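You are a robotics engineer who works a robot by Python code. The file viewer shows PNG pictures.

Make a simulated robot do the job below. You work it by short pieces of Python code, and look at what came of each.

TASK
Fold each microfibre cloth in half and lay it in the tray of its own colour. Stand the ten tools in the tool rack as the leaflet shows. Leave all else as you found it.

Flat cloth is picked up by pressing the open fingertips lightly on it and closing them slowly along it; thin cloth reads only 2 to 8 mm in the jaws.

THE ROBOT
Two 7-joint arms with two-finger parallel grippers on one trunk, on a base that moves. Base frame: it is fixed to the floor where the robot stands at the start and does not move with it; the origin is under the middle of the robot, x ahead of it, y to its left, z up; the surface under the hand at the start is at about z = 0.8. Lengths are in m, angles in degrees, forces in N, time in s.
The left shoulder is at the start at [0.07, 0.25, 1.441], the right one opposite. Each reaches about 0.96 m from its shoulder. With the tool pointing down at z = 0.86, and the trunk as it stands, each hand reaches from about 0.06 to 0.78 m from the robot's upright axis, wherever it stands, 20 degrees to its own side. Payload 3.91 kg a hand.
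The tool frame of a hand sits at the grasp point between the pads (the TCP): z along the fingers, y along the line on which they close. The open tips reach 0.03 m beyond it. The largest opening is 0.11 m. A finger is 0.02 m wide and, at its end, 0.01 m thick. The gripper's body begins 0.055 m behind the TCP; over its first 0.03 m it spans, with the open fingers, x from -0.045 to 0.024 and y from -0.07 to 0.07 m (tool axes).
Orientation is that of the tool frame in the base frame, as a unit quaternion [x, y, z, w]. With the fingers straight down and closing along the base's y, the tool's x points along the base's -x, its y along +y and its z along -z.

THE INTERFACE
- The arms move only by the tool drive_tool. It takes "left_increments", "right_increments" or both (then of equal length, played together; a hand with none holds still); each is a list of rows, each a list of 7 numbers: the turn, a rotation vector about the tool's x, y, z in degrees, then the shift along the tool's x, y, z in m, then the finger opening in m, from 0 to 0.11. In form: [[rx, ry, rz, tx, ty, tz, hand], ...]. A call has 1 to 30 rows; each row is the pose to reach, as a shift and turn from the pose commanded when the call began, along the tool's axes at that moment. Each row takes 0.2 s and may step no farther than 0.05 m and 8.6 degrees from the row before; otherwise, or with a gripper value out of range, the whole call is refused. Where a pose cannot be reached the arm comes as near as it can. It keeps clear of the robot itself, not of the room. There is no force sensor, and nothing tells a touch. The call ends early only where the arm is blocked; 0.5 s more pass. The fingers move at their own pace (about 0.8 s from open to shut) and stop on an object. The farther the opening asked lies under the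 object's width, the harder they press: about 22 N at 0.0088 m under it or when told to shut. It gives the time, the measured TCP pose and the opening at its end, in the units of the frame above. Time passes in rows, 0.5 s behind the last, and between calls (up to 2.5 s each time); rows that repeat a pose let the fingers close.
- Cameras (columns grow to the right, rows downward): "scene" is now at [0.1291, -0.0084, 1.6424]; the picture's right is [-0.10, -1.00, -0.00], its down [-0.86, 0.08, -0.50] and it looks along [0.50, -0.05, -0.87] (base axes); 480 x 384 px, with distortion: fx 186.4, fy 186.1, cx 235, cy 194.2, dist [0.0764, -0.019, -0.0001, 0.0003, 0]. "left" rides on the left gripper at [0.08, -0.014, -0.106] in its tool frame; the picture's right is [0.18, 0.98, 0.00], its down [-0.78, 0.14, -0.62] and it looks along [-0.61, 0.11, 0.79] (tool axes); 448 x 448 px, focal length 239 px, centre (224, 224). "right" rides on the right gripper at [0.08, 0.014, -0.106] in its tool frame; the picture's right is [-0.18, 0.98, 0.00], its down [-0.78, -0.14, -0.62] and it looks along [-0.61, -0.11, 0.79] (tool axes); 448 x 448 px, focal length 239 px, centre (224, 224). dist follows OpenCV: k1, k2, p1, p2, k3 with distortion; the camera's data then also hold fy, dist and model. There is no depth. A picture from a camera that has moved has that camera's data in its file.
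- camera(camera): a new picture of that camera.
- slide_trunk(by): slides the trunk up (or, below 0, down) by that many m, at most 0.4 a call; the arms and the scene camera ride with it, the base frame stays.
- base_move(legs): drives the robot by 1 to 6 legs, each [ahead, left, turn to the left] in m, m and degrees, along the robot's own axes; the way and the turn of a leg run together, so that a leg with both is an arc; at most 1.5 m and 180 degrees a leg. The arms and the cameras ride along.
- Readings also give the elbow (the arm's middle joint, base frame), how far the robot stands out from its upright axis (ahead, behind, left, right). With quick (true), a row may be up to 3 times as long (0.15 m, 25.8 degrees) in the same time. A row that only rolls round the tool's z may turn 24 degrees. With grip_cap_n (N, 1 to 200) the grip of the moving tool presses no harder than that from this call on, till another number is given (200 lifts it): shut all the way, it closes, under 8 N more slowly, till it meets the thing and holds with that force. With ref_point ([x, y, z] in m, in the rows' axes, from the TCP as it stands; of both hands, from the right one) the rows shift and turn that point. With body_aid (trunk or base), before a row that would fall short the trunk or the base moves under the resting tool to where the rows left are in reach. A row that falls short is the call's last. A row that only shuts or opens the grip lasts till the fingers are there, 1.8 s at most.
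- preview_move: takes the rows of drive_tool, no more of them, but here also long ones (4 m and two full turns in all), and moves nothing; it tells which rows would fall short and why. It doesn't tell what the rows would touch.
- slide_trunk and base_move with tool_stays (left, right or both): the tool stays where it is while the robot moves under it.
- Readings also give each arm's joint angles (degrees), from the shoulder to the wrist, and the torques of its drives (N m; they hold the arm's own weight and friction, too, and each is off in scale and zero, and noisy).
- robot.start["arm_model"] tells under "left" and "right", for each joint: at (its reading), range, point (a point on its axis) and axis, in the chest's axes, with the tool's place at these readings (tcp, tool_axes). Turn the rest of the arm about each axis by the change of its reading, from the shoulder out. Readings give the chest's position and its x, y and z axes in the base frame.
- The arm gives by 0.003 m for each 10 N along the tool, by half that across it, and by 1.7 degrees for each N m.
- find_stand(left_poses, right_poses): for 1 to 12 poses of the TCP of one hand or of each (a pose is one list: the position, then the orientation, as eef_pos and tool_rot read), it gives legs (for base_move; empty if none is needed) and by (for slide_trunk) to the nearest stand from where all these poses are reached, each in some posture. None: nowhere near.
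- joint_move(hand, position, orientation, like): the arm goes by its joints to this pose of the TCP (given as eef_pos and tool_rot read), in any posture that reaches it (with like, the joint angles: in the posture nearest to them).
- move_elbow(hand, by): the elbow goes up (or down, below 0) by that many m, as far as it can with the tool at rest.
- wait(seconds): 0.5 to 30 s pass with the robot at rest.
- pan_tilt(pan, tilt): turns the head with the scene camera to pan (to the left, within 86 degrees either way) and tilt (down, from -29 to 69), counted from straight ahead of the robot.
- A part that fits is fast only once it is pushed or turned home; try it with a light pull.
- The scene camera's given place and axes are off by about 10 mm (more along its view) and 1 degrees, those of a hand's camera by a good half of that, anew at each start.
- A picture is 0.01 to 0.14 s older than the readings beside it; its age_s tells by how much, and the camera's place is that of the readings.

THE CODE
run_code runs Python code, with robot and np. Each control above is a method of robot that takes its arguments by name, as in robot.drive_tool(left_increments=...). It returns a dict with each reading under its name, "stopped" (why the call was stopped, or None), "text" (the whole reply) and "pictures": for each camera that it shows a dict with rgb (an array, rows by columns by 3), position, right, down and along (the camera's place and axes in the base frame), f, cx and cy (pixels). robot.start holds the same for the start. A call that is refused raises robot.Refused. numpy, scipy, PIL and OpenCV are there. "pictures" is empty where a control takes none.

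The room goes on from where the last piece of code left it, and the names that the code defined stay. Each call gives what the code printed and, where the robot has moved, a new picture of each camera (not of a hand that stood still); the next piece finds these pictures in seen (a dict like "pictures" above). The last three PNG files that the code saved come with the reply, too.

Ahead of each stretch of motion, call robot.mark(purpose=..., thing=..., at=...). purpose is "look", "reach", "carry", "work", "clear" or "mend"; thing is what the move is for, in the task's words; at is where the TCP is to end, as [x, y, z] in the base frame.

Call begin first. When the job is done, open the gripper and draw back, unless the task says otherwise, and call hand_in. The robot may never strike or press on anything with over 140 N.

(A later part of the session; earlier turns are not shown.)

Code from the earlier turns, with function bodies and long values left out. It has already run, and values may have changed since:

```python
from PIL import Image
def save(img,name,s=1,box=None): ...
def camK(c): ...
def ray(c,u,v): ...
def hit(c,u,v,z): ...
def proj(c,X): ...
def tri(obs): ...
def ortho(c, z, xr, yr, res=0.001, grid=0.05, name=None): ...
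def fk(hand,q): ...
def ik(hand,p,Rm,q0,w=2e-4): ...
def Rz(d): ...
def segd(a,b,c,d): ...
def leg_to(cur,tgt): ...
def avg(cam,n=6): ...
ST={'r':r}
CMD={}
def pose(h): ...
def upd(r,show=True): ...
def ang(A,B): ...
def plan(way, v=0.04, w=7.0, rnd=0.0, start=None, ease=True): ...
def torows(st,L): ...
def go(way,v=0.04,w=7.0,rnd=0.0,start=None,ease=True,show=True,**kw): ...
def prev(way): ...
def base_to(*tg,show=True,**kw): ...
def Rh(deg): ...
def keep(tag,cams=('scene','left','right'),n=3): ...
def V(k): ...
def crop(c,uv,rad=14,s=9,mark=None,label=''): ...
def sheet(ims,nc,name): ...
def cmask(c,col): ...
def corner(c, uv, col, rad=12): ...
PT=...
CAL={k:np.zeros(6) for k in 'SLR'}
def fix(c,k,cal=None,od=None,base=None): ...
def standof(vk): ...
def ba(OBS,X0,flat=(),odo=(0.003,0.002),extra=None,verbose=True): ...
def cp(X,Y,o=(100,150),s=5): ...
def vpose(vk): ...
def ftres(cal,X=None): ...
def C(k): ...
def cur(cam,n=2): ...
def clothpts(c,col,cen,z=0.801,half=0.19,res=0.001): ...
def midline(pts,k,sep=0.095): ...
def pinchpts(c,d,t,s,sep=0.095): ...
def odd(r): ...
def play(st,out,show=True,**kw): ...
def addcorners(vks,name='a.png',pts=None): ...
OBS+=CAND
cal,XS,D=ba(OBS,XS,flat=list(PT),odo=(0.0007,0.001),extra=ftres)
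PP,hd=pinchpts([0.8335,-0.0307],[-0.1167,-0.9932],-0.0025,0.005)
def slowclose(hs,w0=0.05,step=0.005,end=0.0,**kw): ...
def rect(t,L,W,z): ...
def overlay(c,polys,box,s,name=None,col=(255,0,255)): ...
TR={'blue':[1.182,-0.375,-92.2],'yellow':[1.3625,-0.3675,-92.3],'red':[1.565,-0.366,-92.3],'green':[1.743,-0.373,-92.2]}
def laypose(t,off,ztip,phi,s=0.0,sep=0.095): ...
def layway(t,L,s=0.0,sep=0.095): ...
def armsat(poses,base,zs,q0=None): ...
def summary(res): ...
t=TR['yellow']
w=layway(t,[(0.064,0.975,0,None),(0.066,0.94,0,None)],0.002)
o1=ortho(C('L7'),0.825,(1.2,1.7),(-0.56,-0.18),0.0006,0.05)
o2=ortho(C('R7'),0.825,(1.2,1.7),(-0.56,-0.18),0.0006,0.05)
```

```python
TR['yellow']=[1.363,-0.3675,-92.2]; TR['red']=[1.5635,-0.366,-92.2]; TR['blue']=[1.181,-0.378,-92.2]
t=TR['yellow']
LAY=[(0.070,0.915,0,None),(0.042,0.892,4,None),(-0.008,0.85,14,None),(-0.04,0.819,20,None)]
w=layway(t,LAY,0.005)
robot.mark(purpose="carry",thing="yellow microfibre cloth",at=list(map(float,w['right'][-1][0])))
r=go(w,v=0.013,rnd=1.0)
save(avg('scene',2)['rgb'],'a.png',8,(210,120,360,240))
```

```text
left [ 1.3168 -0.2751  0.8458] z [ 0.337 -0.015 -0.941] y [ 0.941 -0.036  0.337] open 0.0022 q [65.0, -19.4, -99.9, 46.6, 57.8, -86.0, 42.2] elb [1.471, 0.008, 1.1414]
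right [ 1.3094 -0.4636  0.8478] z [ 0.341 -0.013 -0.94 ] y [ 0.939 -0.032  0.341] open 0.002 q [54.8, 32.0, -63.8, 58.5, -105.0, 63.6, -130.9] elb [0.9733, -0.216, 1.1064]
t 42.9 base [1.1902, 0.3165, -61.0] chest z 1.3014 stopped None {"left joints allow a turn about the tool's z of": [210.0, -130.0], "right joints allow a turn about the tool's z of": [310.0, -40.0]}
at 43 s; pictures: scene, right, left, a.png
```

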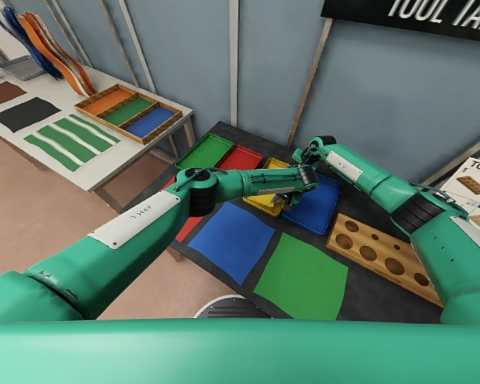

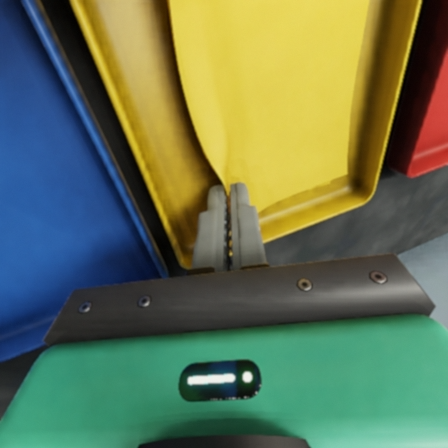

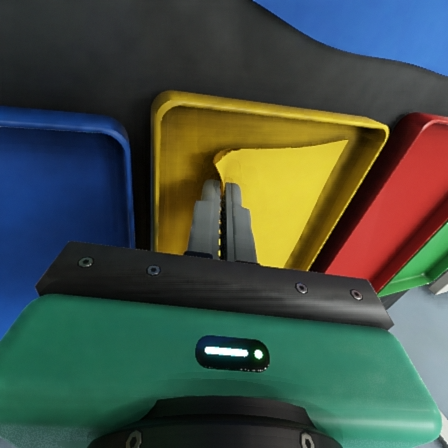

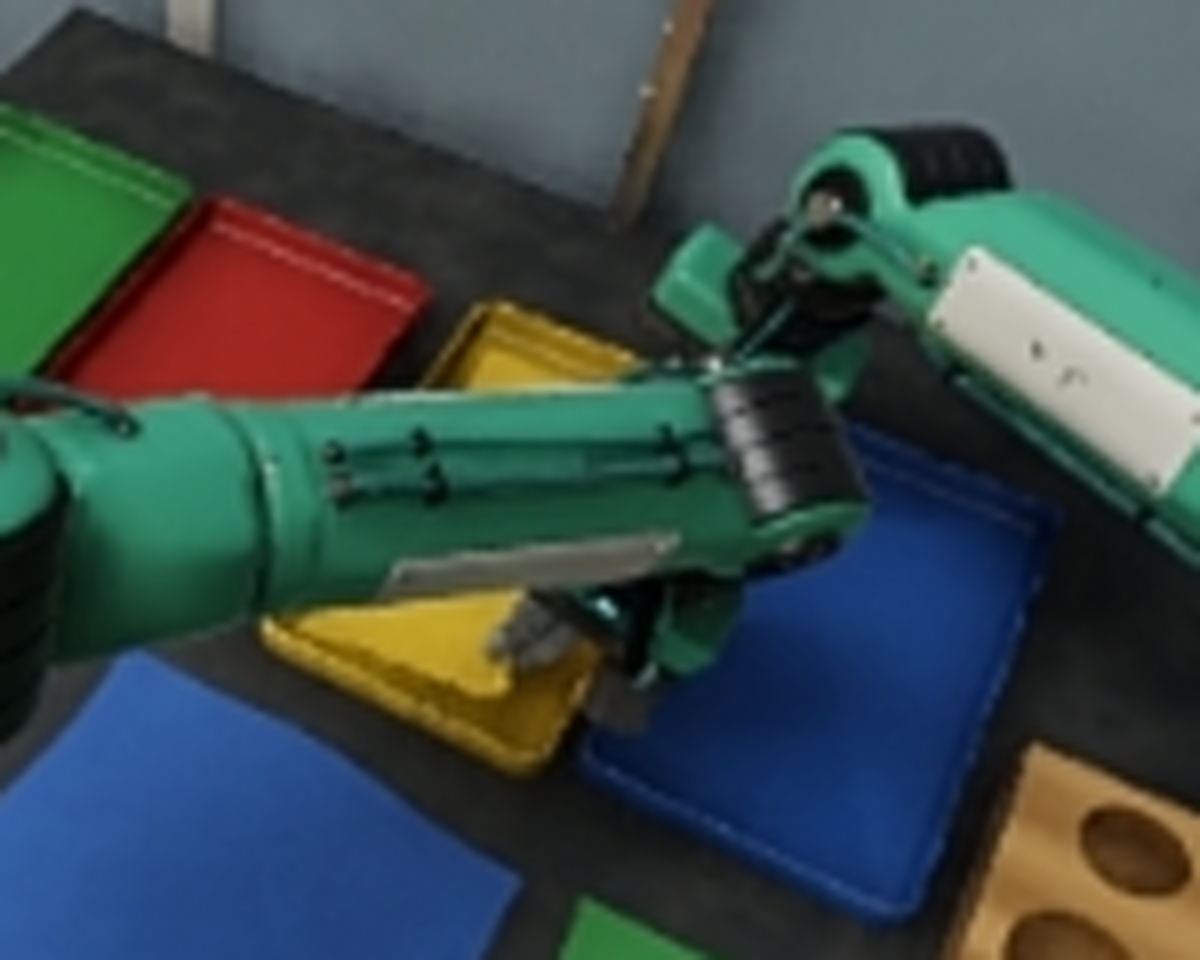

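```python
keep(8,('left','right'))
def trayview(cs,t,name='a.png',z=0.806):
    ims=[ortho(c,z,(t[0]-0.115,t[0]+0.115),(t[1]-0.175,t[1]+0.175),0.0005,0.05) for c in cs]
    Image.fromarray(np.vstack(ims)).save(name)
trayview([C('L8'),C('R8')],t)
save(V('L8')['rgb'],'b.png',5,(140,80,400,280))
```

```text
at 43 s; pictures: a.png, b.png
```

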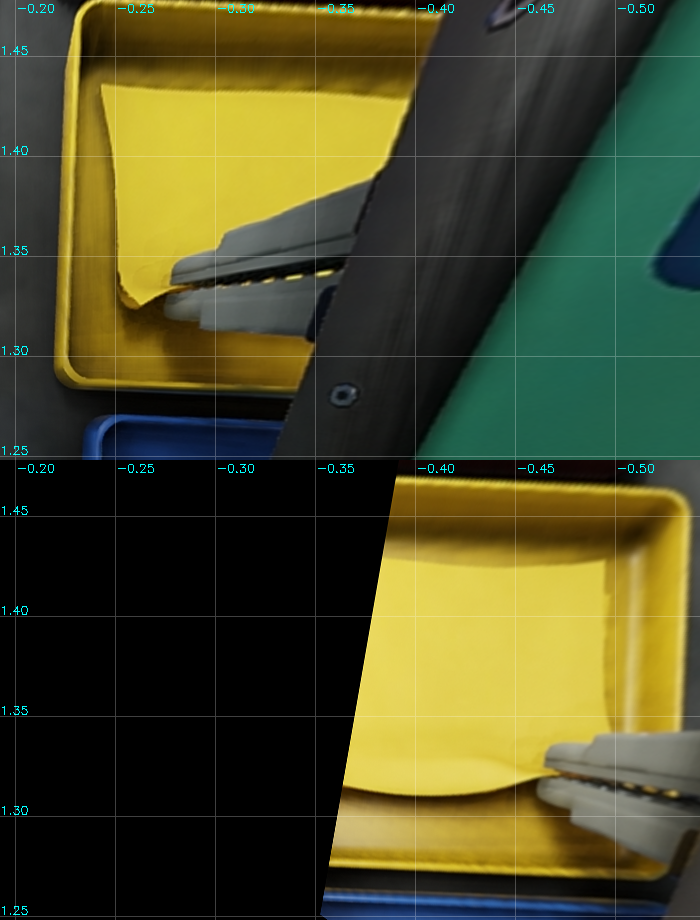

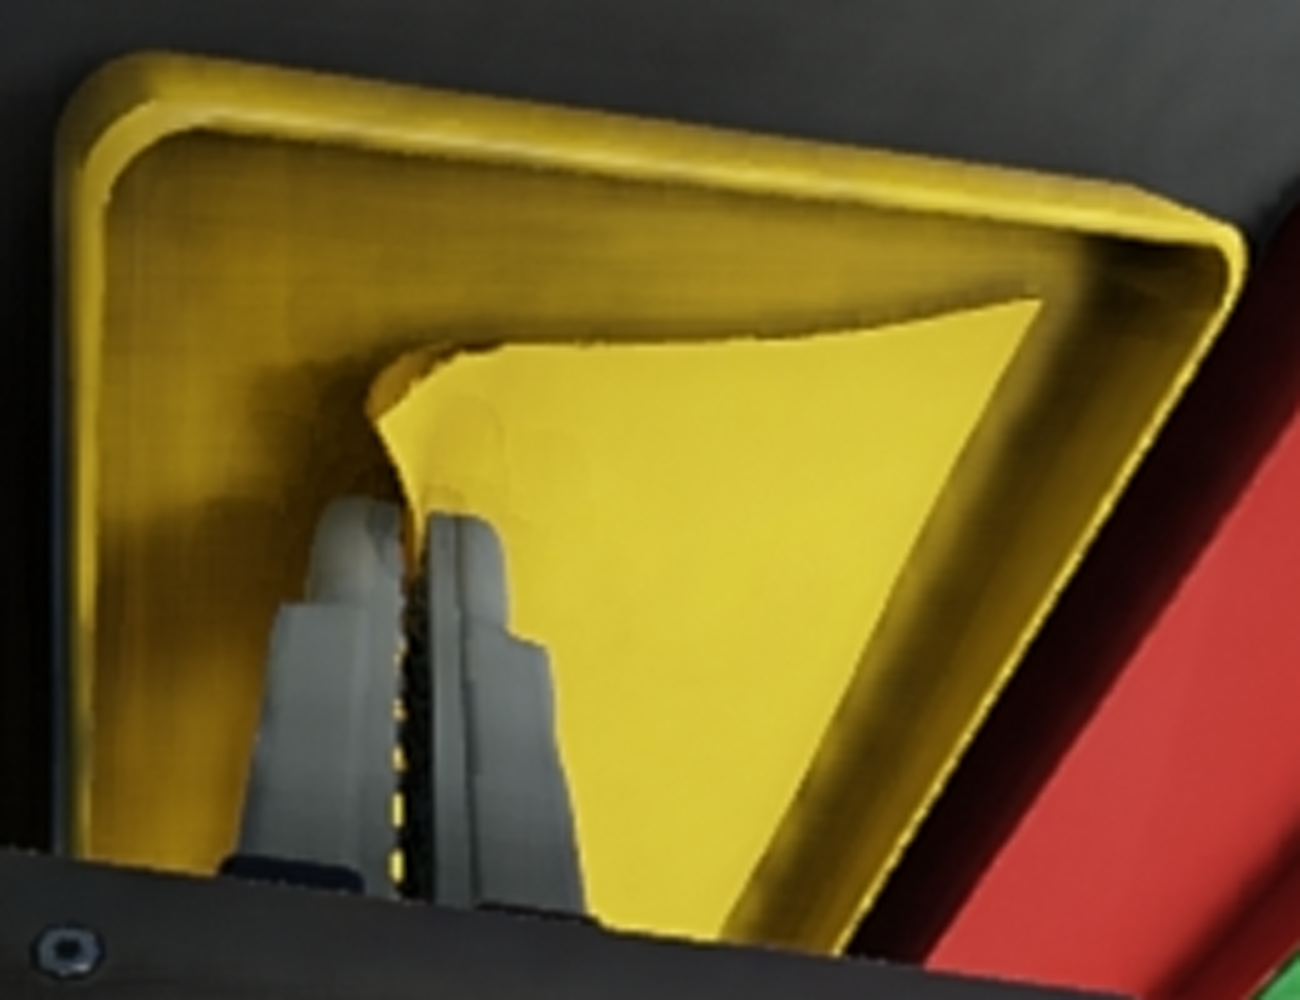

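```python
def release(t,s,off=-0.04,phi=20):
    w=layway(t,[(off-0.003,0.821,phi,0.022),(off-0.003,0.821,phi,0.022),(off-0.016,0.842,phi-4,0.022),(off-0.02,0.90,5,0.022)],s)
    robot.mark(purpose="clear",thing=NAME,at=list(map(float,w['right'][-1][0])))
    st,out=plan({h:w[h][2:] for h in w},v=[0.009,0.02],rnd=1.0,start={h:w[h][1][:2] for h in w})
    for h in w: out[h]=[w[h][0]]*2+out[h]
    return play({h:pose(h) for h in w},out)
NAME="yellow microfibre cloth"
r=release(t,0.005)
keep(9)
trayview([C('L9'),C('R9')],t)
```

```text
left [ 1.3028 -0.2743  0.9307] z [ 0.089 -0.003 -0.996] y [ 0.995 -0.041  0.089] open 0.0222 q [69.7, -12.0, -89.3, 60.3, 66.3, -87.7, 42.0] elb [1.5254, 0.0086, 1.1677]
right [ 1.2967 -0.4653  0.9299] z [ 0.086  0.002 -0.996] y [ 0.995 -0.043  0.086] open 0.0224 q [64.5, 32.6, -69.2, 63.0, -109.0, 81.6, -121.6] elb [0.9826, -0.2409, 1.1609]
t 45.5 base [1.1902, 0.3165, -61.0] chest z 1.3018 stopped None {"left joints allow a turn about the tool's z of": [210.0, -140.0], "right joints allow a turn about the tool's z of": [310.0, -50.0]}
at 46 s; pictures: scene, right, left, a.png
```

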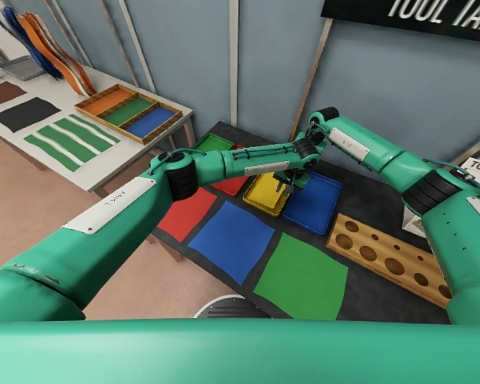

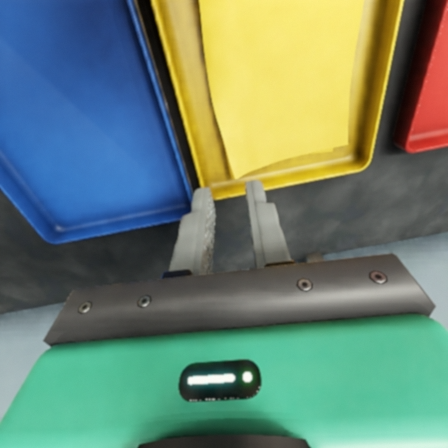

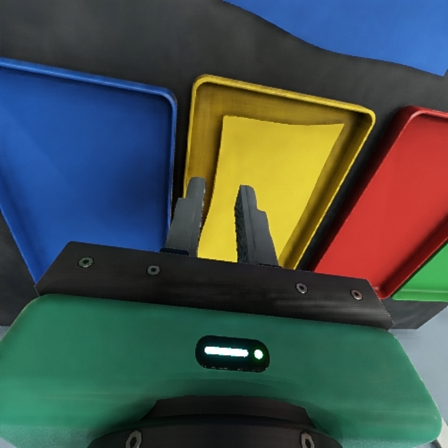

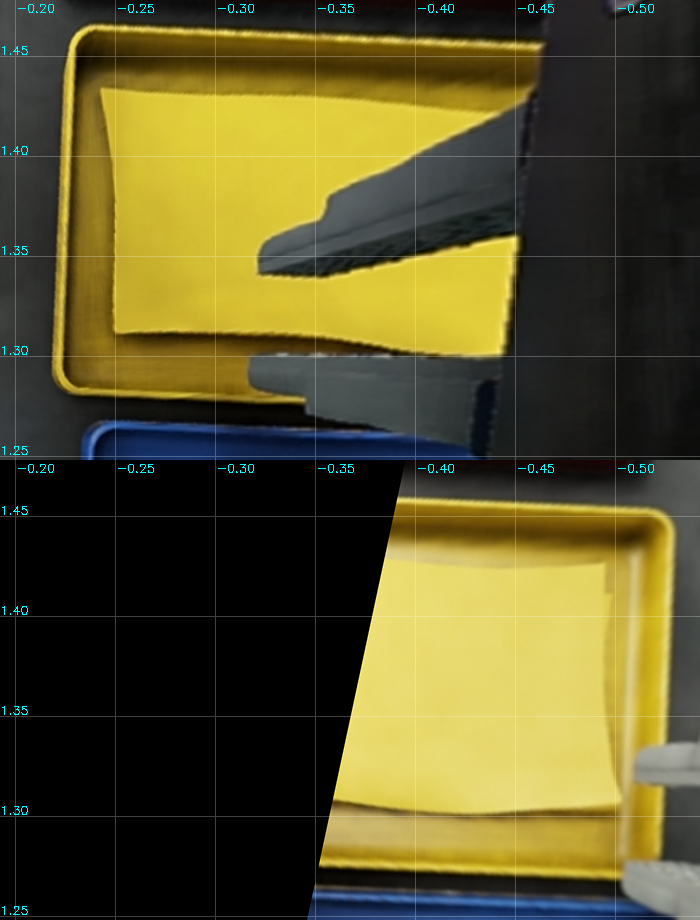

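```python
CAND=addcorners(['L5','R5','S6','L6','R6','S7','L7','S9','L9'],pts=[k for k in PT if k[0]!='Y'])
```

```text
0 L5 G1 [-0.9  0.6]; 1 L5 G3 [-1.8 -0.1]; 2 L5 G4 [-1.2 -0.3]; 3 L5 B4 [-3.6 -0.1]; 4 R5 G4 [-0.8  2.2]; 5 S6 G2 [-0.5 -0. ]; 6 S6 G3 [-0.1  0.3]; 7 S6 G4 [-0.1 -0.1]; 8 S6 B1 [-0.8 -0.3]; 9 S6 B2 [-0.2  0.2]; 10 S6 B4 [-0.1 -0.1]; 11 S6 R1 [-0.1 -0. ]; 12 S6 R2 [-0.4 -0. ]; 13 L6 G2 [ 1.1 -0.3]; 14 L6 G3 [0.1 0.5]; 15 L6 G4 [-2.1  0.9]; 16 L6 B1 [ 1.6 -0.1]; 17 L6 B2 [ 1.  -0.2]; 18 L6 B3 [-0.7  0.5]; 19 L6 B4 [-0.7  1.6]; 20 L6 R1 [0.2 0.8]; 21 L6 R4 [-1.2  0.4]; 22 R6 G3 [ 2.7 -0.7]; 23 R6 G4 [ 0.7 -0.9]; 24 R6 B3 [2.6 0.8]; 25 R6 R4 [1.9 1.3]; 26 S7 G2 [-0.2  0. ]; 27 S7 G3 [-0.2 -0.3]; 28 S7 G4 [-0.3  0.2]; 29 S7 B1 [-0.5 -0.1]; 30 S7 B2 [-0.3 -0. ]; 31 S7 B3 [-0.2 -0. ]; 32 S7 B4 [ 0.  -0.4]; 33 S7 R1 [-0.2 -0. ]; 34 S7 R2 [-0.5 -0. ]; 35 S7 R3 [-0.5  0.2]; 36 S7 R4 [ 0.3 -0.3]; 37 L7 B3 [2.2 0.6]; 38 L7 R4 [1.7 2.1]; 39 S9 G2 [-0.3  0.1]; 40 S9 G3 [-0.1 -0.2]; 41 S9 G4 [-0.3  0.2]; 42 S9 B1 [-0.7 -0.5]; 43 S9 B2 [-0.4  0. ]; 44 S9 B3 [-0.  -0.3]; 45 S9 B4 [ 0.1 -0.2]; 46 S9 R1 [-0.2 -0. ]; 47 S9 R4 [ 0.3 -0.4]; 48 L9 B3 [-1.6  1.3];
at 46 s; pictures: a.png
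```

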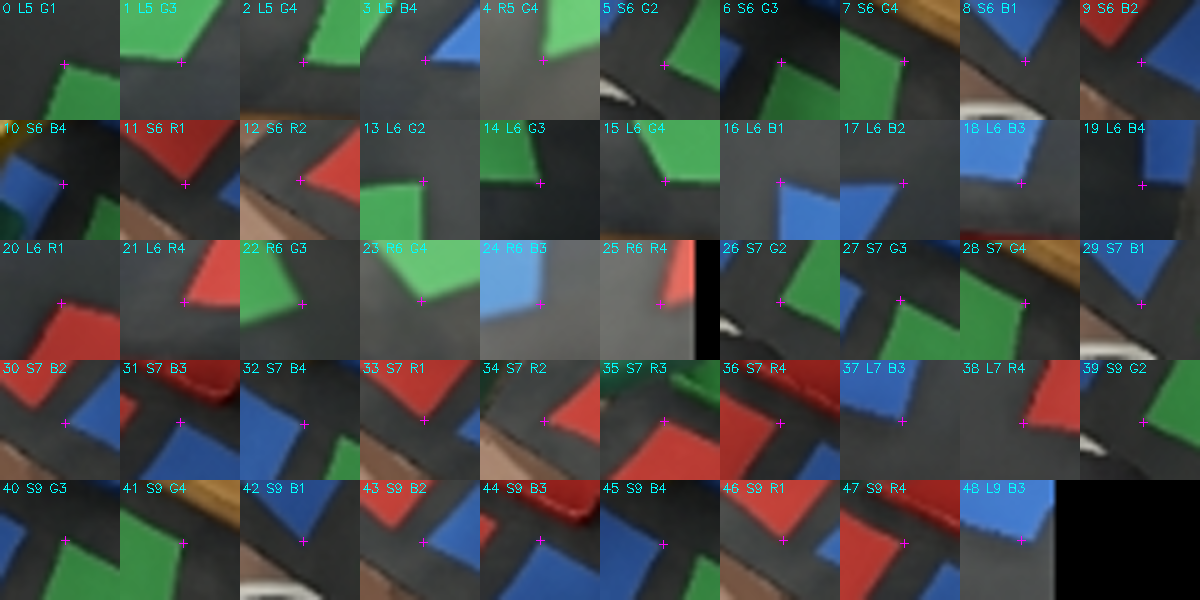

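```python
OBS+=CAND
cal,XS,D=ba(OBS,XS,flat=list(PT),odo=(0.001,0.001),extra=ftres)
print((ftres(cal)*0.7).reshape(-1,2).T.round(1))
CAL.update(cal)
for k in XS: print(k,XS[k],end='; ')
print()
for col,k,vks in (('blue','B',('S7','S4')),('green','G',('S7','S9')),('red','R',('S7','S4'))):
    cen=np.mean([XS[k+str(i)] for i in (1,2,3,4)],0)
    for vk in vks: print(col,vk,midline(clothpts(C(vk),col,cen),k))
```

```text
S [-0.77  0.23 -0.56] [ -2.5 -12.1   3.5]
L [ 0.18  0.37 -0.29] [ 1.8  4.3 -9.2]
R [ 0.06 -0.06 -0.38] [-2.8  0.9 -2.9]
stand [-0.0012 -0.0005 -0.1   ] [-0.3 -0.5] -0.04
stand [  0.6176   0.6283 -59.3   ] [ 0.3 -0.1] 0.01
stand [  0.6986   0.344  -60.8   ] [ 0.5 -0.1] 0.01
stand [  1.1903   0.3165 -61.    ] [-0.4  0.8] -0.01
{'S0': 0.29, 'S2': 0.17, 'L2': 0.26, 'R2': 0.39, 'S3': 0.2, 'L3': 0.56, 'R3': 0.54, 'S4': 0.14, 'L4': 0.16, 'R4': 0.51, 'L5': 0.45, 'R5': 1.48, 'S6': 0.16, 'L6': 0.38, 'R6': 0.48, 'S7': 0.14, 'L7': 0.63, 'S9': 0.15, 'L9': 1.3}
[[ 0.  -0.2 -0.3  0.3 -0.3  0.4 -0.5 -0.6  2.3  0.4  0.7  1.1  0.4 -0.1]
 [ 1.8  0.   1.   0.5  1.2 -0.1  1.8  1.2  0.  -0.7 -2.2 -0.7 -0.9 -0.2]]
B1 [1.2909 0.0843 0.7999]; B2 [1.5401 0.0617 0.7999]; B3 [ 1.515  -0.1892  0.8002]; B4 [ 1.2655 -0.1672  0.8   ]; G1 [1.0006 0.0895 0.7991]; G2 [1.2487 0.0799 0.8   ]; G3 [ 1.2368 -0.1722  0.7997]; G4 [ 0.987  -0.1631  0.7997]; R1 [1.5668 0.065  0.8   ]; R2 [1.8159 0.0602 0.7997]; R3 [ 1.8076 -0.1913  0.8001]; R4 [ 1.5583 -0.1867  0.8003]; Y1 [0.7246 0.108  0.8007]; Y2 [0.9737 0.0821 0.7999]; Y3 [ 0.9435 -0.1703  0.7998]; Y4 [ 0.6955 -0.1426  0.8004]; 
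blue S7 (array([ 1.4029, -0.0526]), array([-0.1002, -0.995 ]), [(-0.115, -0.0, 0.248), (-0.095, -0.0005, 0.247), (-0.05, -0.0019, 0.249), (0, -0.0047, 0.254), (0.05, -0.0055, 0.249), (0.095, -0.0031, 0.247), (0.115, -0.0014, 0.248)], (np.float64(-0.11950332035182683), np.float64(0.1335399994660381)))
blue S4 (array([ 1.4029, -0.0526]), array([-0.1002, -0.995 ]), [(-0.115, -0.0013, 0.249), (-0.095, -0.0013, 0.248), (-0.05, -0.0028, 0.249), (0, -0.0055, 0.255), (0.05, -0.0067, 0.25), (0.095, -0.0039, 0.247), (0.115, -0.0017, 0.249)], (np.float64(-0.11980389063489044), np.float64(0.13413420740218238)))
green S7 (array([ 1.1183, -0.0415]), array([-0.0505, -0.9987]), [(-0.115, -0.0396, 0.319), (-0.095, -0.0359, 0.317), (-0.05, -0.0324, 0.315), (0, -0.0041, 0.252), (0.05, -0.0046, 0.248), (0.095, -0.0017, 0.245), (0.115, -0.0001, 0.247)], (np.float64(-0.19071736184240323), np.float64(0.13377828375008122)))
green S9 (array([ 1.1183, -0.0415]), array([-0.0505, -0.9987]), [(-0.115, -0.0399, 0.319), (-0.095, -0.036, 0.317), (-0.05, -0.0323, 0.315), (0, -0.004, 0.252), (0.05, -0.0046, 0.248), (0.095, -0.0021, 0.246), (0.115, -0.0002, 0.246)], (np.float64(-0.19071736184240323), np.float64(0.1338288146617649)))
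red S7 (array([ 1.6871, -0.0632]), array([-0.0335, -0.9994]), [(-0.115, 0.0009, 0.247), (-0.095, -0.0013, 0.246), (-0.05, -0.002, 0.248), (0, -0.0042, 0.252), (0.05, -0.0049, 0.249), (0.095, -0.0019, 0.246), (0.115, -0.0008, 0.247)], (np.float64(-0.11936834149616313), np.float64(0.13522554510056478)))
red S4 (array([ 1.6871, -0.0632]), array([-0.0335, -0.9994]), [(-0.115, -0.0007, 0.248), (-0.095, -0.0028, 0.247), (-0.05, -0.0038, 0.249), (0, -0.006, 0.254), (0.05, -0.0066, 0.251), (0.095, -0.0031, 0.249), (0.115, -0.0024, 0.248)], (np.float64(-0.11993280927050415), np.float64(0.13439340206289255)))
at 46 s; pictures: none, as the robot has not moved
```

```python
ML={'blue':([1.4029,-0.0526],[-0.1002,-0.995]),'green':([1.1183,-0.0415],[-0.0505,-0.9987]),'red':([1.6871,-0.0632],[-0.0335,-0.9994])}
def toCloth(col,zvia=0.90):
    global PP,hd,NAME
    NAME=col+" microfibre cloth"
    PP,hd=pinchpts(*ML[col],-0.0025,0.005)
    robot.mark(purpose="reach",thing=NAME,at=[*map(float,PP['right']),0.83])
    r=go({h:[(np.r_[PP[h],zvia],Rh(hd),0.05),(np.r_[PP[h],0.84],Rh(hd),None),(np.r_[PP[h],0.8285],Rh(hd),None)] for h in PP},v=[0.04,0.02,0.006],rnd=1.0)
    for h in PP: print(h,pose(h)[0]-CMD[h][0])
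    return r
r=toCloth('blue')
ok=all(0.8295<pose(h)[0][2]<0.833 and np.linalg.norm(pose(h)[0][:2]-PP[h])<0.004 for h in PP)
if ok:
    robot.mark(purpose="work",thing=NAME,at=[*map(float,PP['right']),0.83])
    r=slowclose(['left','right'],step=0.0065)
```

```text
left [1.4085 0.0378 0.8317] z [ 0.     0.003 -1.   ] y [ 0.995 -0.099 -0.   ] open 0.05 q [56.0, 28.0, -102.1, 117.0, 49.9, -80.9, 60.9] elb [1.7361, 0.2014, 1.0935]
right [ 1.3903 -0.1508  0.8319] z [ 0.003 -0.006 -1.   ] y [ 0.995 -0.096  0.003] open 0.0504 q [50.5, 23.3, -81.0, 94.8, -126.9, 85.4, -75.5] elb [1.0226, -0.1921, 1.0648]
t 49.0 base [1.1902, 0.3165, -61.0] chest z 1.2996 stopped None {"left joints allow a turn about the tool's z of": [260.0, -180.0], "right joints allow a turn about the tool's z of": [270.0, -110.0]}
left [-0.0009  0.0006  0.0032]
right [-0.0001  0.001   0.0034]
left [1.4086 0.0377 0.8317] z [-0.001 -0.001 -1.   ] y [ 0.995 -0.096 -0.001] open 0.0025 q [55.9, 28.2, -102.0, 117.1, 49.7, -80.8, 61.0] elb [1.7348, 0.199, 1.0941]
right [ 1.3904 -0.1506  0.8319] z [ 0.003 -0.006 -1.   ] y [ 0.995 -0.096  0.003] open 0.0065 q [50.5, 23.4, -81.1, 94.9, -127.1, 85.3, -75.4] elb [1.0226, -0.1921, 1.0648]
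t 56.2 base [1.1902, 0.3165, -61.0] chest z 1.2995 stopped None {"left joints allow a turn about the tool's z of": [260.0, -180.0], "right joints allow a turn about the tool's z of": [270.0, -110.0]}
at 56 s; pictures: scene, right, left
```

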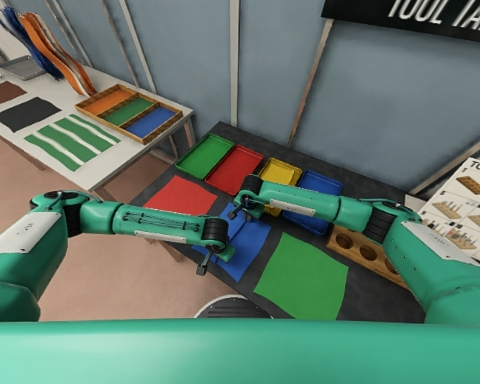

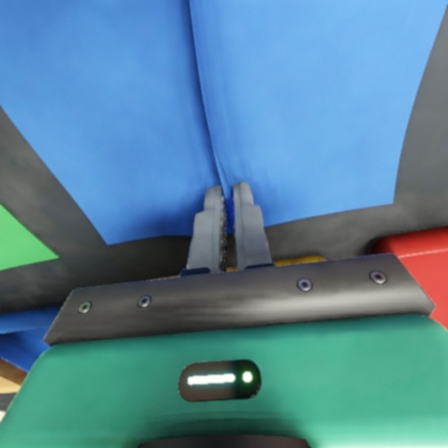

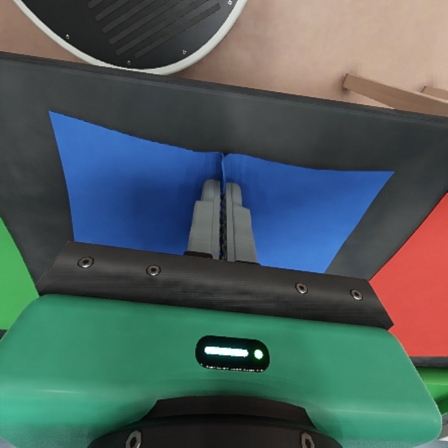

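```python
def lift():
    robot.mark(purpose="work",thing=NAME,at=[*map(float,PP['right']),1.01])
    r=go({h:[(np.r_[PP[h],0.86],Rh(hd),None),(np.r_[PP[h],1.01],Rh(hd),None)] for h in PP},v=[0.012,0.022],start=dict(CMD))
    return all(0.001<r[h+'_opening']<0.008 for h in PP)
def overTray(t,base):
    w=layway(t,[(0.064,0.968,0,None),(0.067,0.94,0,None)],0.005)
    for h in w: w[h][0]=(w[h][0][0]+[0,0.04,0],)+w[h][0][1:]
    robot.mark(purpose="carry",thing=NAME,at=list(map(float,w['right'][-1][0])))
    base_to(base)
    tx=prev({h:w[h]+layway(t,LAY,0.005)[h] for h in w})
    if 'every row' in tx: return go(w,v=0.03,rnd=1.5)
t=TR['blue']
if lift():
    overTray(t,[1.003,0.309,-61.0])
    keep(10)
    o1=ortho(C('L10'),0.825,(1.05,1.35),(-0.56,-0.18),0.0006,0.05);o2=ortho(C('R10'),0.825,(1.05,1.35),(-0.56,-0.18),0.0006,0.05)
    Image.fromarray(np.hstack([o1,o2])).save('a.png')
```

```text
left [1.4089 0.0366 1.0104] z [ 0.  0. -1.] y [ 0.995 -0.096  0.   ] open 0.0025 q [69.1, 28.2, -88.5, 132.1, 70.5, -96.0, 68.0] elb [1.7557, 0.1643, 1.1705]
right [ 1.3897 -0.1515  1.0084] z [ 0.001 -0.007 -1.   ] y [ 0.995 -0.096  0.002] open 0.0024 q [64.4, 25.5, -75.3, 108.2, -111.7, 99.7, -67.7] elb [1.0321, -0.2343, 1.1456]
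t 59.5 base [1.1902, 0.3165, -61.0] chest z 1.2994 stopped None {"left joints allow a turn about the tool's z of": [240.0, -110.0], "right joints allow a turn about the tool's z of": [250.0, -110.0]}
left [1.2247 0.0292 1.0112] z [ 0.  0. -1.] y [ 0.996 -0.095  0.   ] open 0.0025 q [69.1, 28.2, -88.5, 132.1, 70.4, -96.0, 68.0] elb [1.5714, 0.1561, 1.1713]
right [ 1.2038 -0.1597  1.0085] z [ 0.001 -0.007 -1.   ] y [ 0.996 -0.093  0.002] open 0.0024 q [64.4, 25.5, -75.3, 108.1, -111.7, 99.7, -67.8] elb [0.8472, -0.2469, 1.145]
t 62.0 base [1.0052, 0.3094, -61.1] chest z 1.2998 stopped None {}
every row is in reach
left [ 1.2479 -0.2898  0.97  ] z [ 0.003 -0.003 -1.   ] y [ 0.999 -0.042  0.003] open 0.0025 q [73.3, 2.3, -84.7, 66.3, 72.4, -87.3, 32.1] elb [1.4405, 0.032, 1.185]
right [ 1.244  -0.4805  0.9692] z [ 0.006 -0.003 -1.   ] y [ 0.999 -0.037  0.006] open 0.0024 q [75.1, 10.7, -75.2, 35.8, -108.3, 84.4, -124.7] elb [0.9558, -0.2384, 1.2025]
t 66.5 base [1.0054, 0.3094, -61.1] chest z 1.2997 stopped None {"left joints allow a turn about the tool's z of": [200.0, -160.0], "right joints allow a turn about the tool's z of": [300.0, -40.0]}
at 67 s; pictures: scene, right, left, a.png
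```

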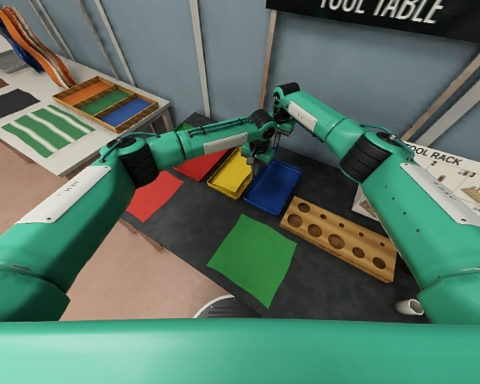

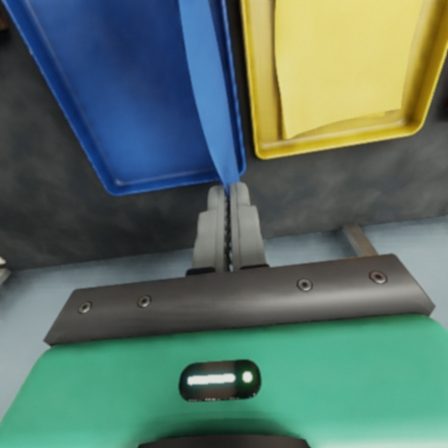

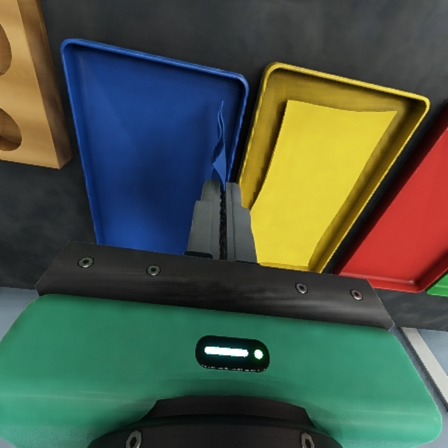

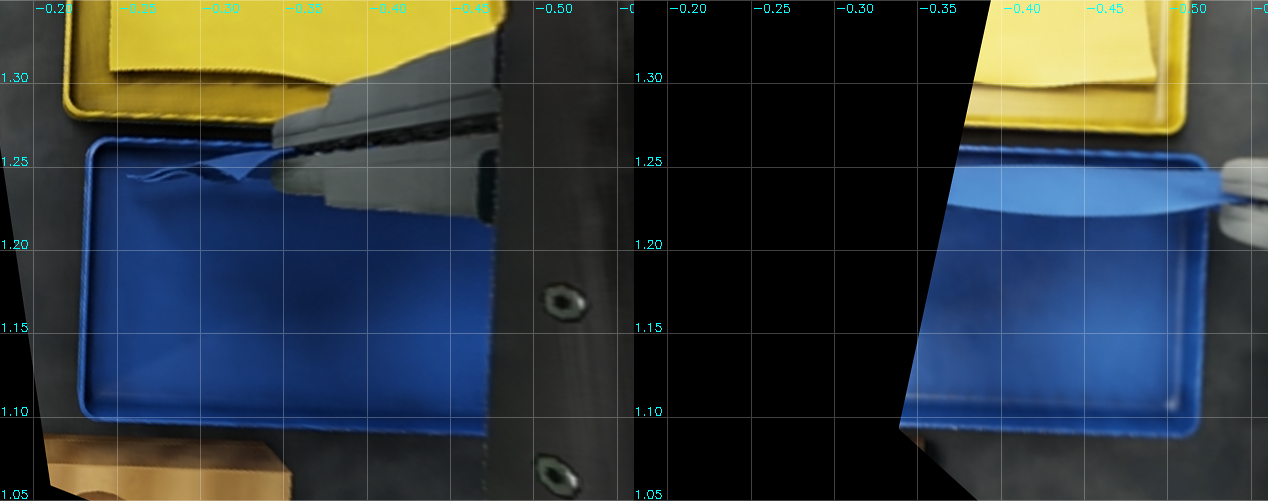

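```python
TR['blue']=[1.178,-0.3765,-92.2]; t=TR['blue']
LAY=[(0.069,0.915,0,None),(0.041,0.892,4,None),(-0.009,0.85,14,None),(-0.042,0.819,20,None)]
def lay(t,s=0.003):
    w=layway(t,LAY,s)
    robot.mark(purpose="carry",thing=NAME,at=list(map(float,w['right'][-1][0])))
    go(w,v=0.013,rnd=1.0)
    return release(t,s,off=-0.042)
r=lay(t)
keep(11)
trayview([C('L11'),C('R11')],t)
```

```text
left [ 1.1291 -0.2856  0.8485] z [ 0.336 -0.01  -0.942] y [ 0.941 -0.034  0.336] open 0.0025 q [65.5, -19.9, -100.8, 45.9, 59.0, -85.8, 42.2] elb [1.2848, 0.0006, 1.1449]
right [ 1.1219 -0.4713  0.8495] z [ 0.332 -0.008 -0.943] y [ 0.943 -0.033  0.332] open 0.0024 q [55.8, 32.7, -66.1, 59.0, -103.7, 63.4, -130.1] elb [0.7867, -0.2273, 1.1115]
t 71.1 base [1.0054, 0.3094, -61.1] chest z 1.301 stopped None {"left joints allow a turn about the tool's z of": [210.0, -130.0], "right joints allow a turn about the tool's z of": [310.0, -40.0]}
left [ 1.1182 -0.2806  0.9296] z [ 0.095 -0.006 -0.995] y [ 0.995 -0.039  0.095] open 0.022 q [70.2, -11.8, -90.5, 61.0, 67.1, -87.1, 42.8] elb [1.344, 0.0016, 1.1667]
right [ 1.1086 -0.4723  0.9289] z [ 0.093 -0.002 -0.996] y [ 0.994 -0.048  0.093] open 0.0222 q [65.1, 33.7, -71.0, 64.2, -107.9, 80.4, -120.4] elb [0.7917, -0.2509, 1.1617]
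t 73.8 base [1.0054, 0.3094, -61.1] chest z 1.2985 stopped None {"left joints allow a turn about the tool's z of": [210.0, -140.0], "right joints allow a turn about the tool's z of": [310.0, -50.0]}
at 74 s; pictures: scene, right, left, a.png
```

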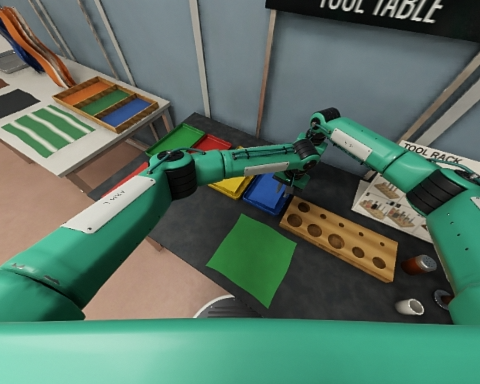

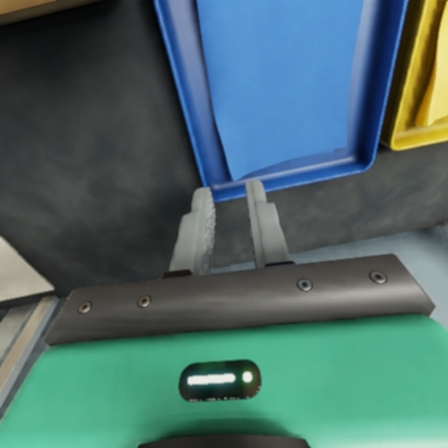

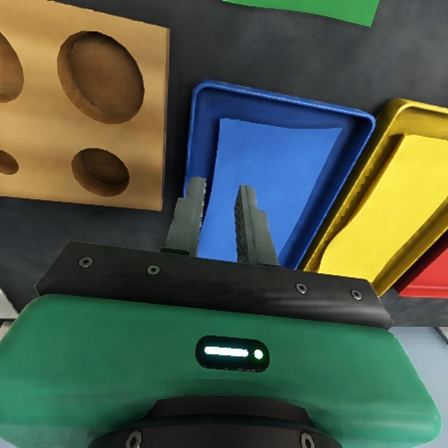

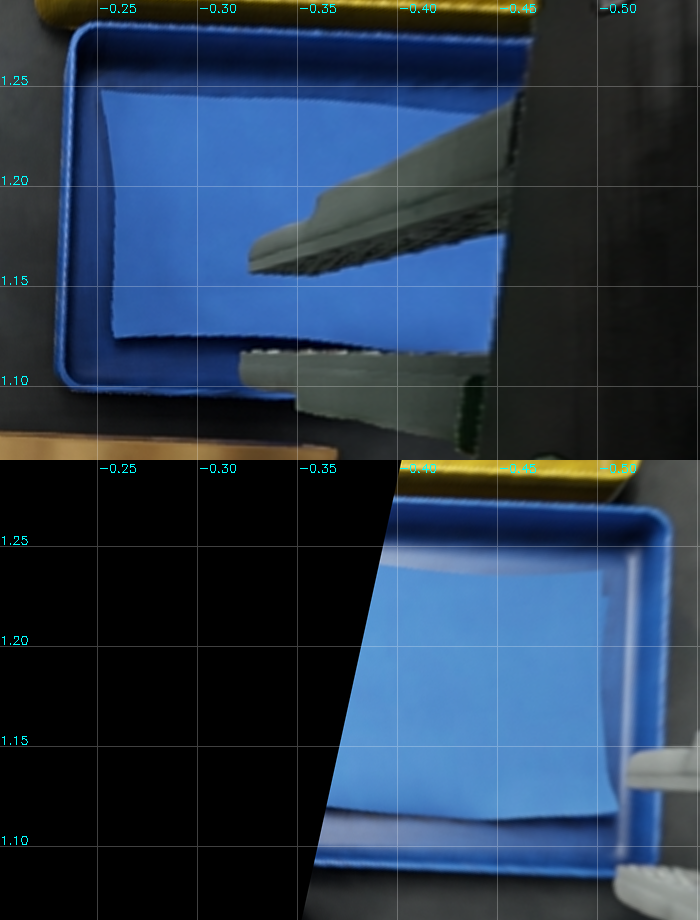

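```python
PP,hd=pinchpts(*ML['green'],-0.0025,0.005)
tx=prev({h:[(np.r_[PP[h],z],Rh(hd),0.05) for z in (0.9,0.83,1.01)] for h in PP})
def pinch(col):
    r=toCloth(col)
    ok=all(0.8295<pose(h)[0][2]<0.833 and np.linalg.norm(pose(h)[0][:2]-PP[h])<0.004 for h in PP)
    if ok:
        robot.mark(purpose="work",thing=NAME,at=[*map(float,PP['right']),0.83])
        r=slowclose(['left','right'],step=0.0065)
    return ok
if 'every row' in tx: pinch('green')
```

```text
every row is in reach
left [1.119  0.0507 0.8317] z [-0.008  0.003 -1.   ] y [ 0.999 -0.048 -0.009] open 0.0506 q [53.1, 14.6, -105.5, 116.1, 47.1, -85.8, 76.3] elb [1.4795, 0.1376, 1.0637]
right [ 1.1108 -0.1415  0.8312] z [-0.    -0.003 -1.   ] y [ 0.999 -0.051  0.   ] open 0.0503 q [47.4, 36.0, -82.9, 109.0, -128.7, 83.8, -74.9] elb [0.7459, -0.199, 1.0758]
t 77.0 base [1.0054, 0.3094, -61.1] chest z 1.3009 stopped None {"left joints allow a turn about the tool's z of": [280.0, -170.0], "right joints allow a turn about the tool's z of": [280.0, -110.0]}
left [-0.0013  0.0022  0.0032]
right [ 0.     -0.0003  0.0027]
left [1.1191 0.0507 0.8316] z [-0.007 -0.004 -1.   ] y [ 0.999 -0.048 -0.007] open 0.0023 q [53.1, 14.7, -105.6, 116.2, 46.8, -85.8, 76.3] elb [1.4795, 0.1376, 1.0637]
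right [ 1.1109 -0.1413  0.8312] z [ 0.003 -0.006 -1.   ] y [ 0.999 -0.048  0.003] open 0.0068 q [47.4, 36.0, -82.9, 109.1, -128.8, 83.7, -75.0] elb [0.7459, -0.199, 1.0758]
t 85.2 base [1.0054, 0.3094, -61.1] chest z 1.3007 stopped None {"left joints allow a turn about the tool's z of": [280.0, -170.0], "right joints allow a turn about the tool's z of": [280.0, -110.0]}
at 85 s; pictures: scene, right, left
```

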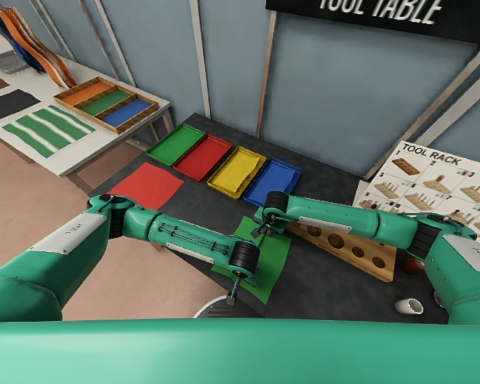

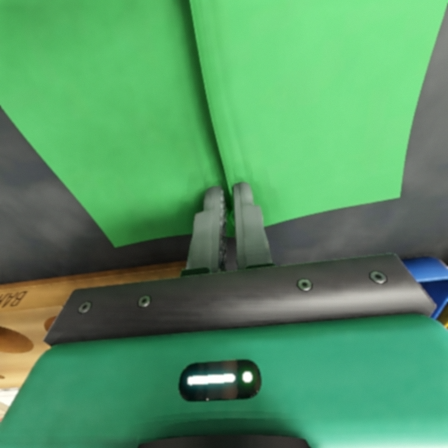

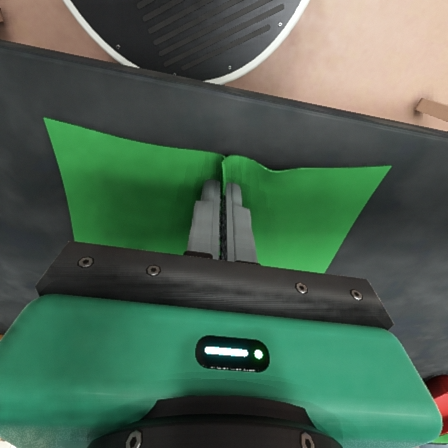

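```python
TR['green']=[1.741,-0.373,-92.2]; t=TR['green']
def rimview(tag,t):
    keep(tag)
    xr=(t[0]-0.13,t[0]+0.13)
    o1=ortho(C('L%d'%tag),0.825,xr,(-0.56,-0.18),0.0006,0.05);o2=ortho(C('R%d'%tag),0.825,xr,(-0.56,-0.18),0.0006,0.05)
    Image.fromarray(np.hstack([o1,o2])).save('a.png')
if lift():
    overTray(t,[1.567,0.309,-61.0])
    rimview(12,t)
```

```text
left [1.1203 0.05   1.0105] z [-0.01   0.004 -1.   ] y [ 0.999 -0.048 -0.01 ] open 0.0023 q [68.6, 11.5, -92.7, 131.0, 69.6, -98.0, 86.6] elb [1.4854, 0.0755, 1.1569]
right [ 1.1109 -0.1409  1.0088] z [ 0.001 -0.004 -1.   ] y [ 0.999 -0.048  0.002] open 0.0025 q [60.3, 37.8, -73.5, 123.1, -111.3, 100.1, -68.1] elb [0.7574, -0.2379, 1.143]
t 88.4 base [1.0054, 0.3094, -61.1] chest z 1.2985 stopped None {"left joints allow a turn about the tool's z of": [260.0, -90.0], "right joints allow a turn about the tool's z of": [240.0, -110.0]}
left [1.6798 0.0509 1.0111] z [-0.011  0.006 -1.   ] y [ 0.999 -0.048 -0.011] open 0.0023 q [68.6, 11.5, -92.7, 131.0, 69.6, -98.0, 86.5] elb [2.0455, 0.0756, 1.1544]
right [ 1.6716 -0.1383  1.0092] z [ 0.001 -0.004 -1.   ] y [ 0.999 -0.048  0.002] open 0.0025 q [60.3, 37.8, -73.4, 123.1, -111.3, 100.1, -68.1] elb [1.3182, -0.2384, 1.1408]
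t 92.3 base [1.5621, 0.3111, -60.8] chest z 1.3001 stopped None {}
every row is in reach
left [ 1.8117 -0.2872  0.9719] z [-0.    -0.003 -1.   ] y [ 0.999 -0.04   0.   ] open 0.0023 q [74.6, 3.1, -86.8, 67.2, 74.5, -85.9, 32.8] elb [2.0049, 0.0321, 1.1935]
right [ 1.8048 -0.4776  0.9687] z [-0.001  0.004 -1.   ] y [ 0.999 -0.037 -0.001] open 0.0025 q [74.7, 10.4, -74.0, 35.4, -109.2, 85.1, -124.9] elb [1.521, -0.2354, 1.199]
t 96.3 base [1.562, 0.3111, -60.8] chest z 1.2995 stopped None {"left joints allow a turn about the tool's z of": [200.0, -140.0], "right joints allow a turn about the tool's z of": [300.0, -40.0]}
at 97 s; pictures: scene, right, left, a.png
```

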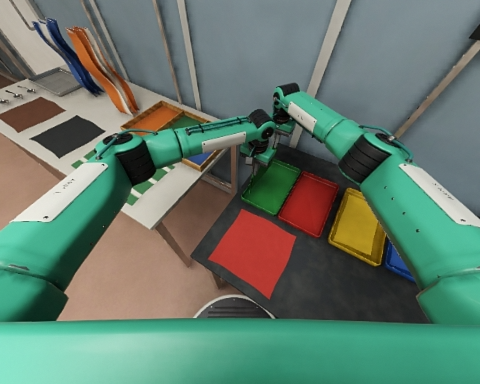

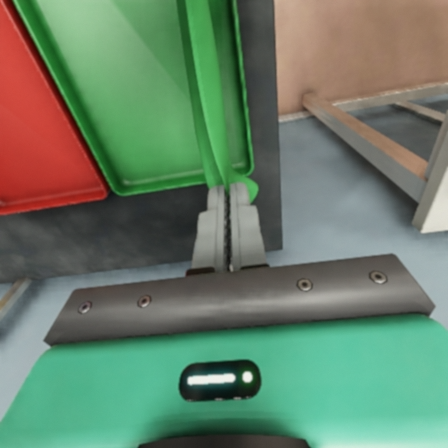

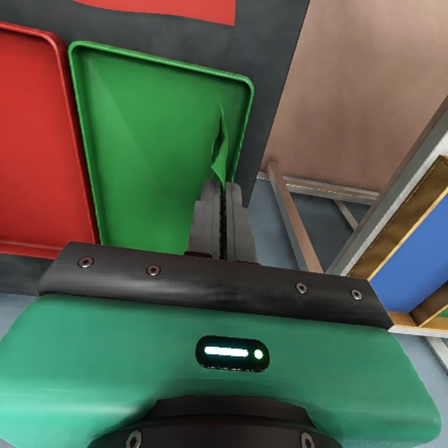

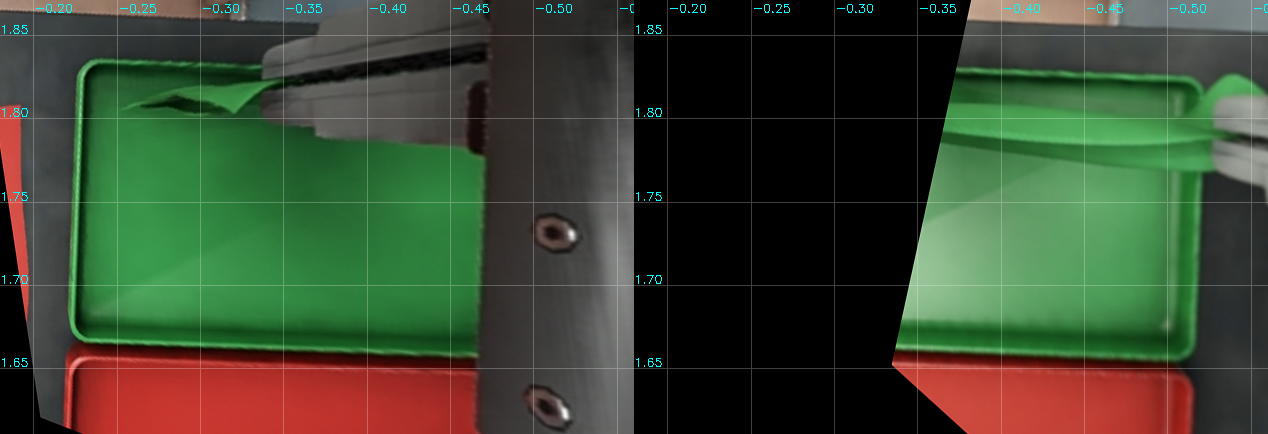

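```python
save(V('R12')['rgb'],'a.png',5,(150,0,310,230))
save(V('S12')['rgb'],'b.png',10,(220,100,320,220))
save(V('L12')['rgb'],'c.png',6,(160,70,280,210))
```

```text
at 97 s; pictures: a.png, b.png, c.png
```

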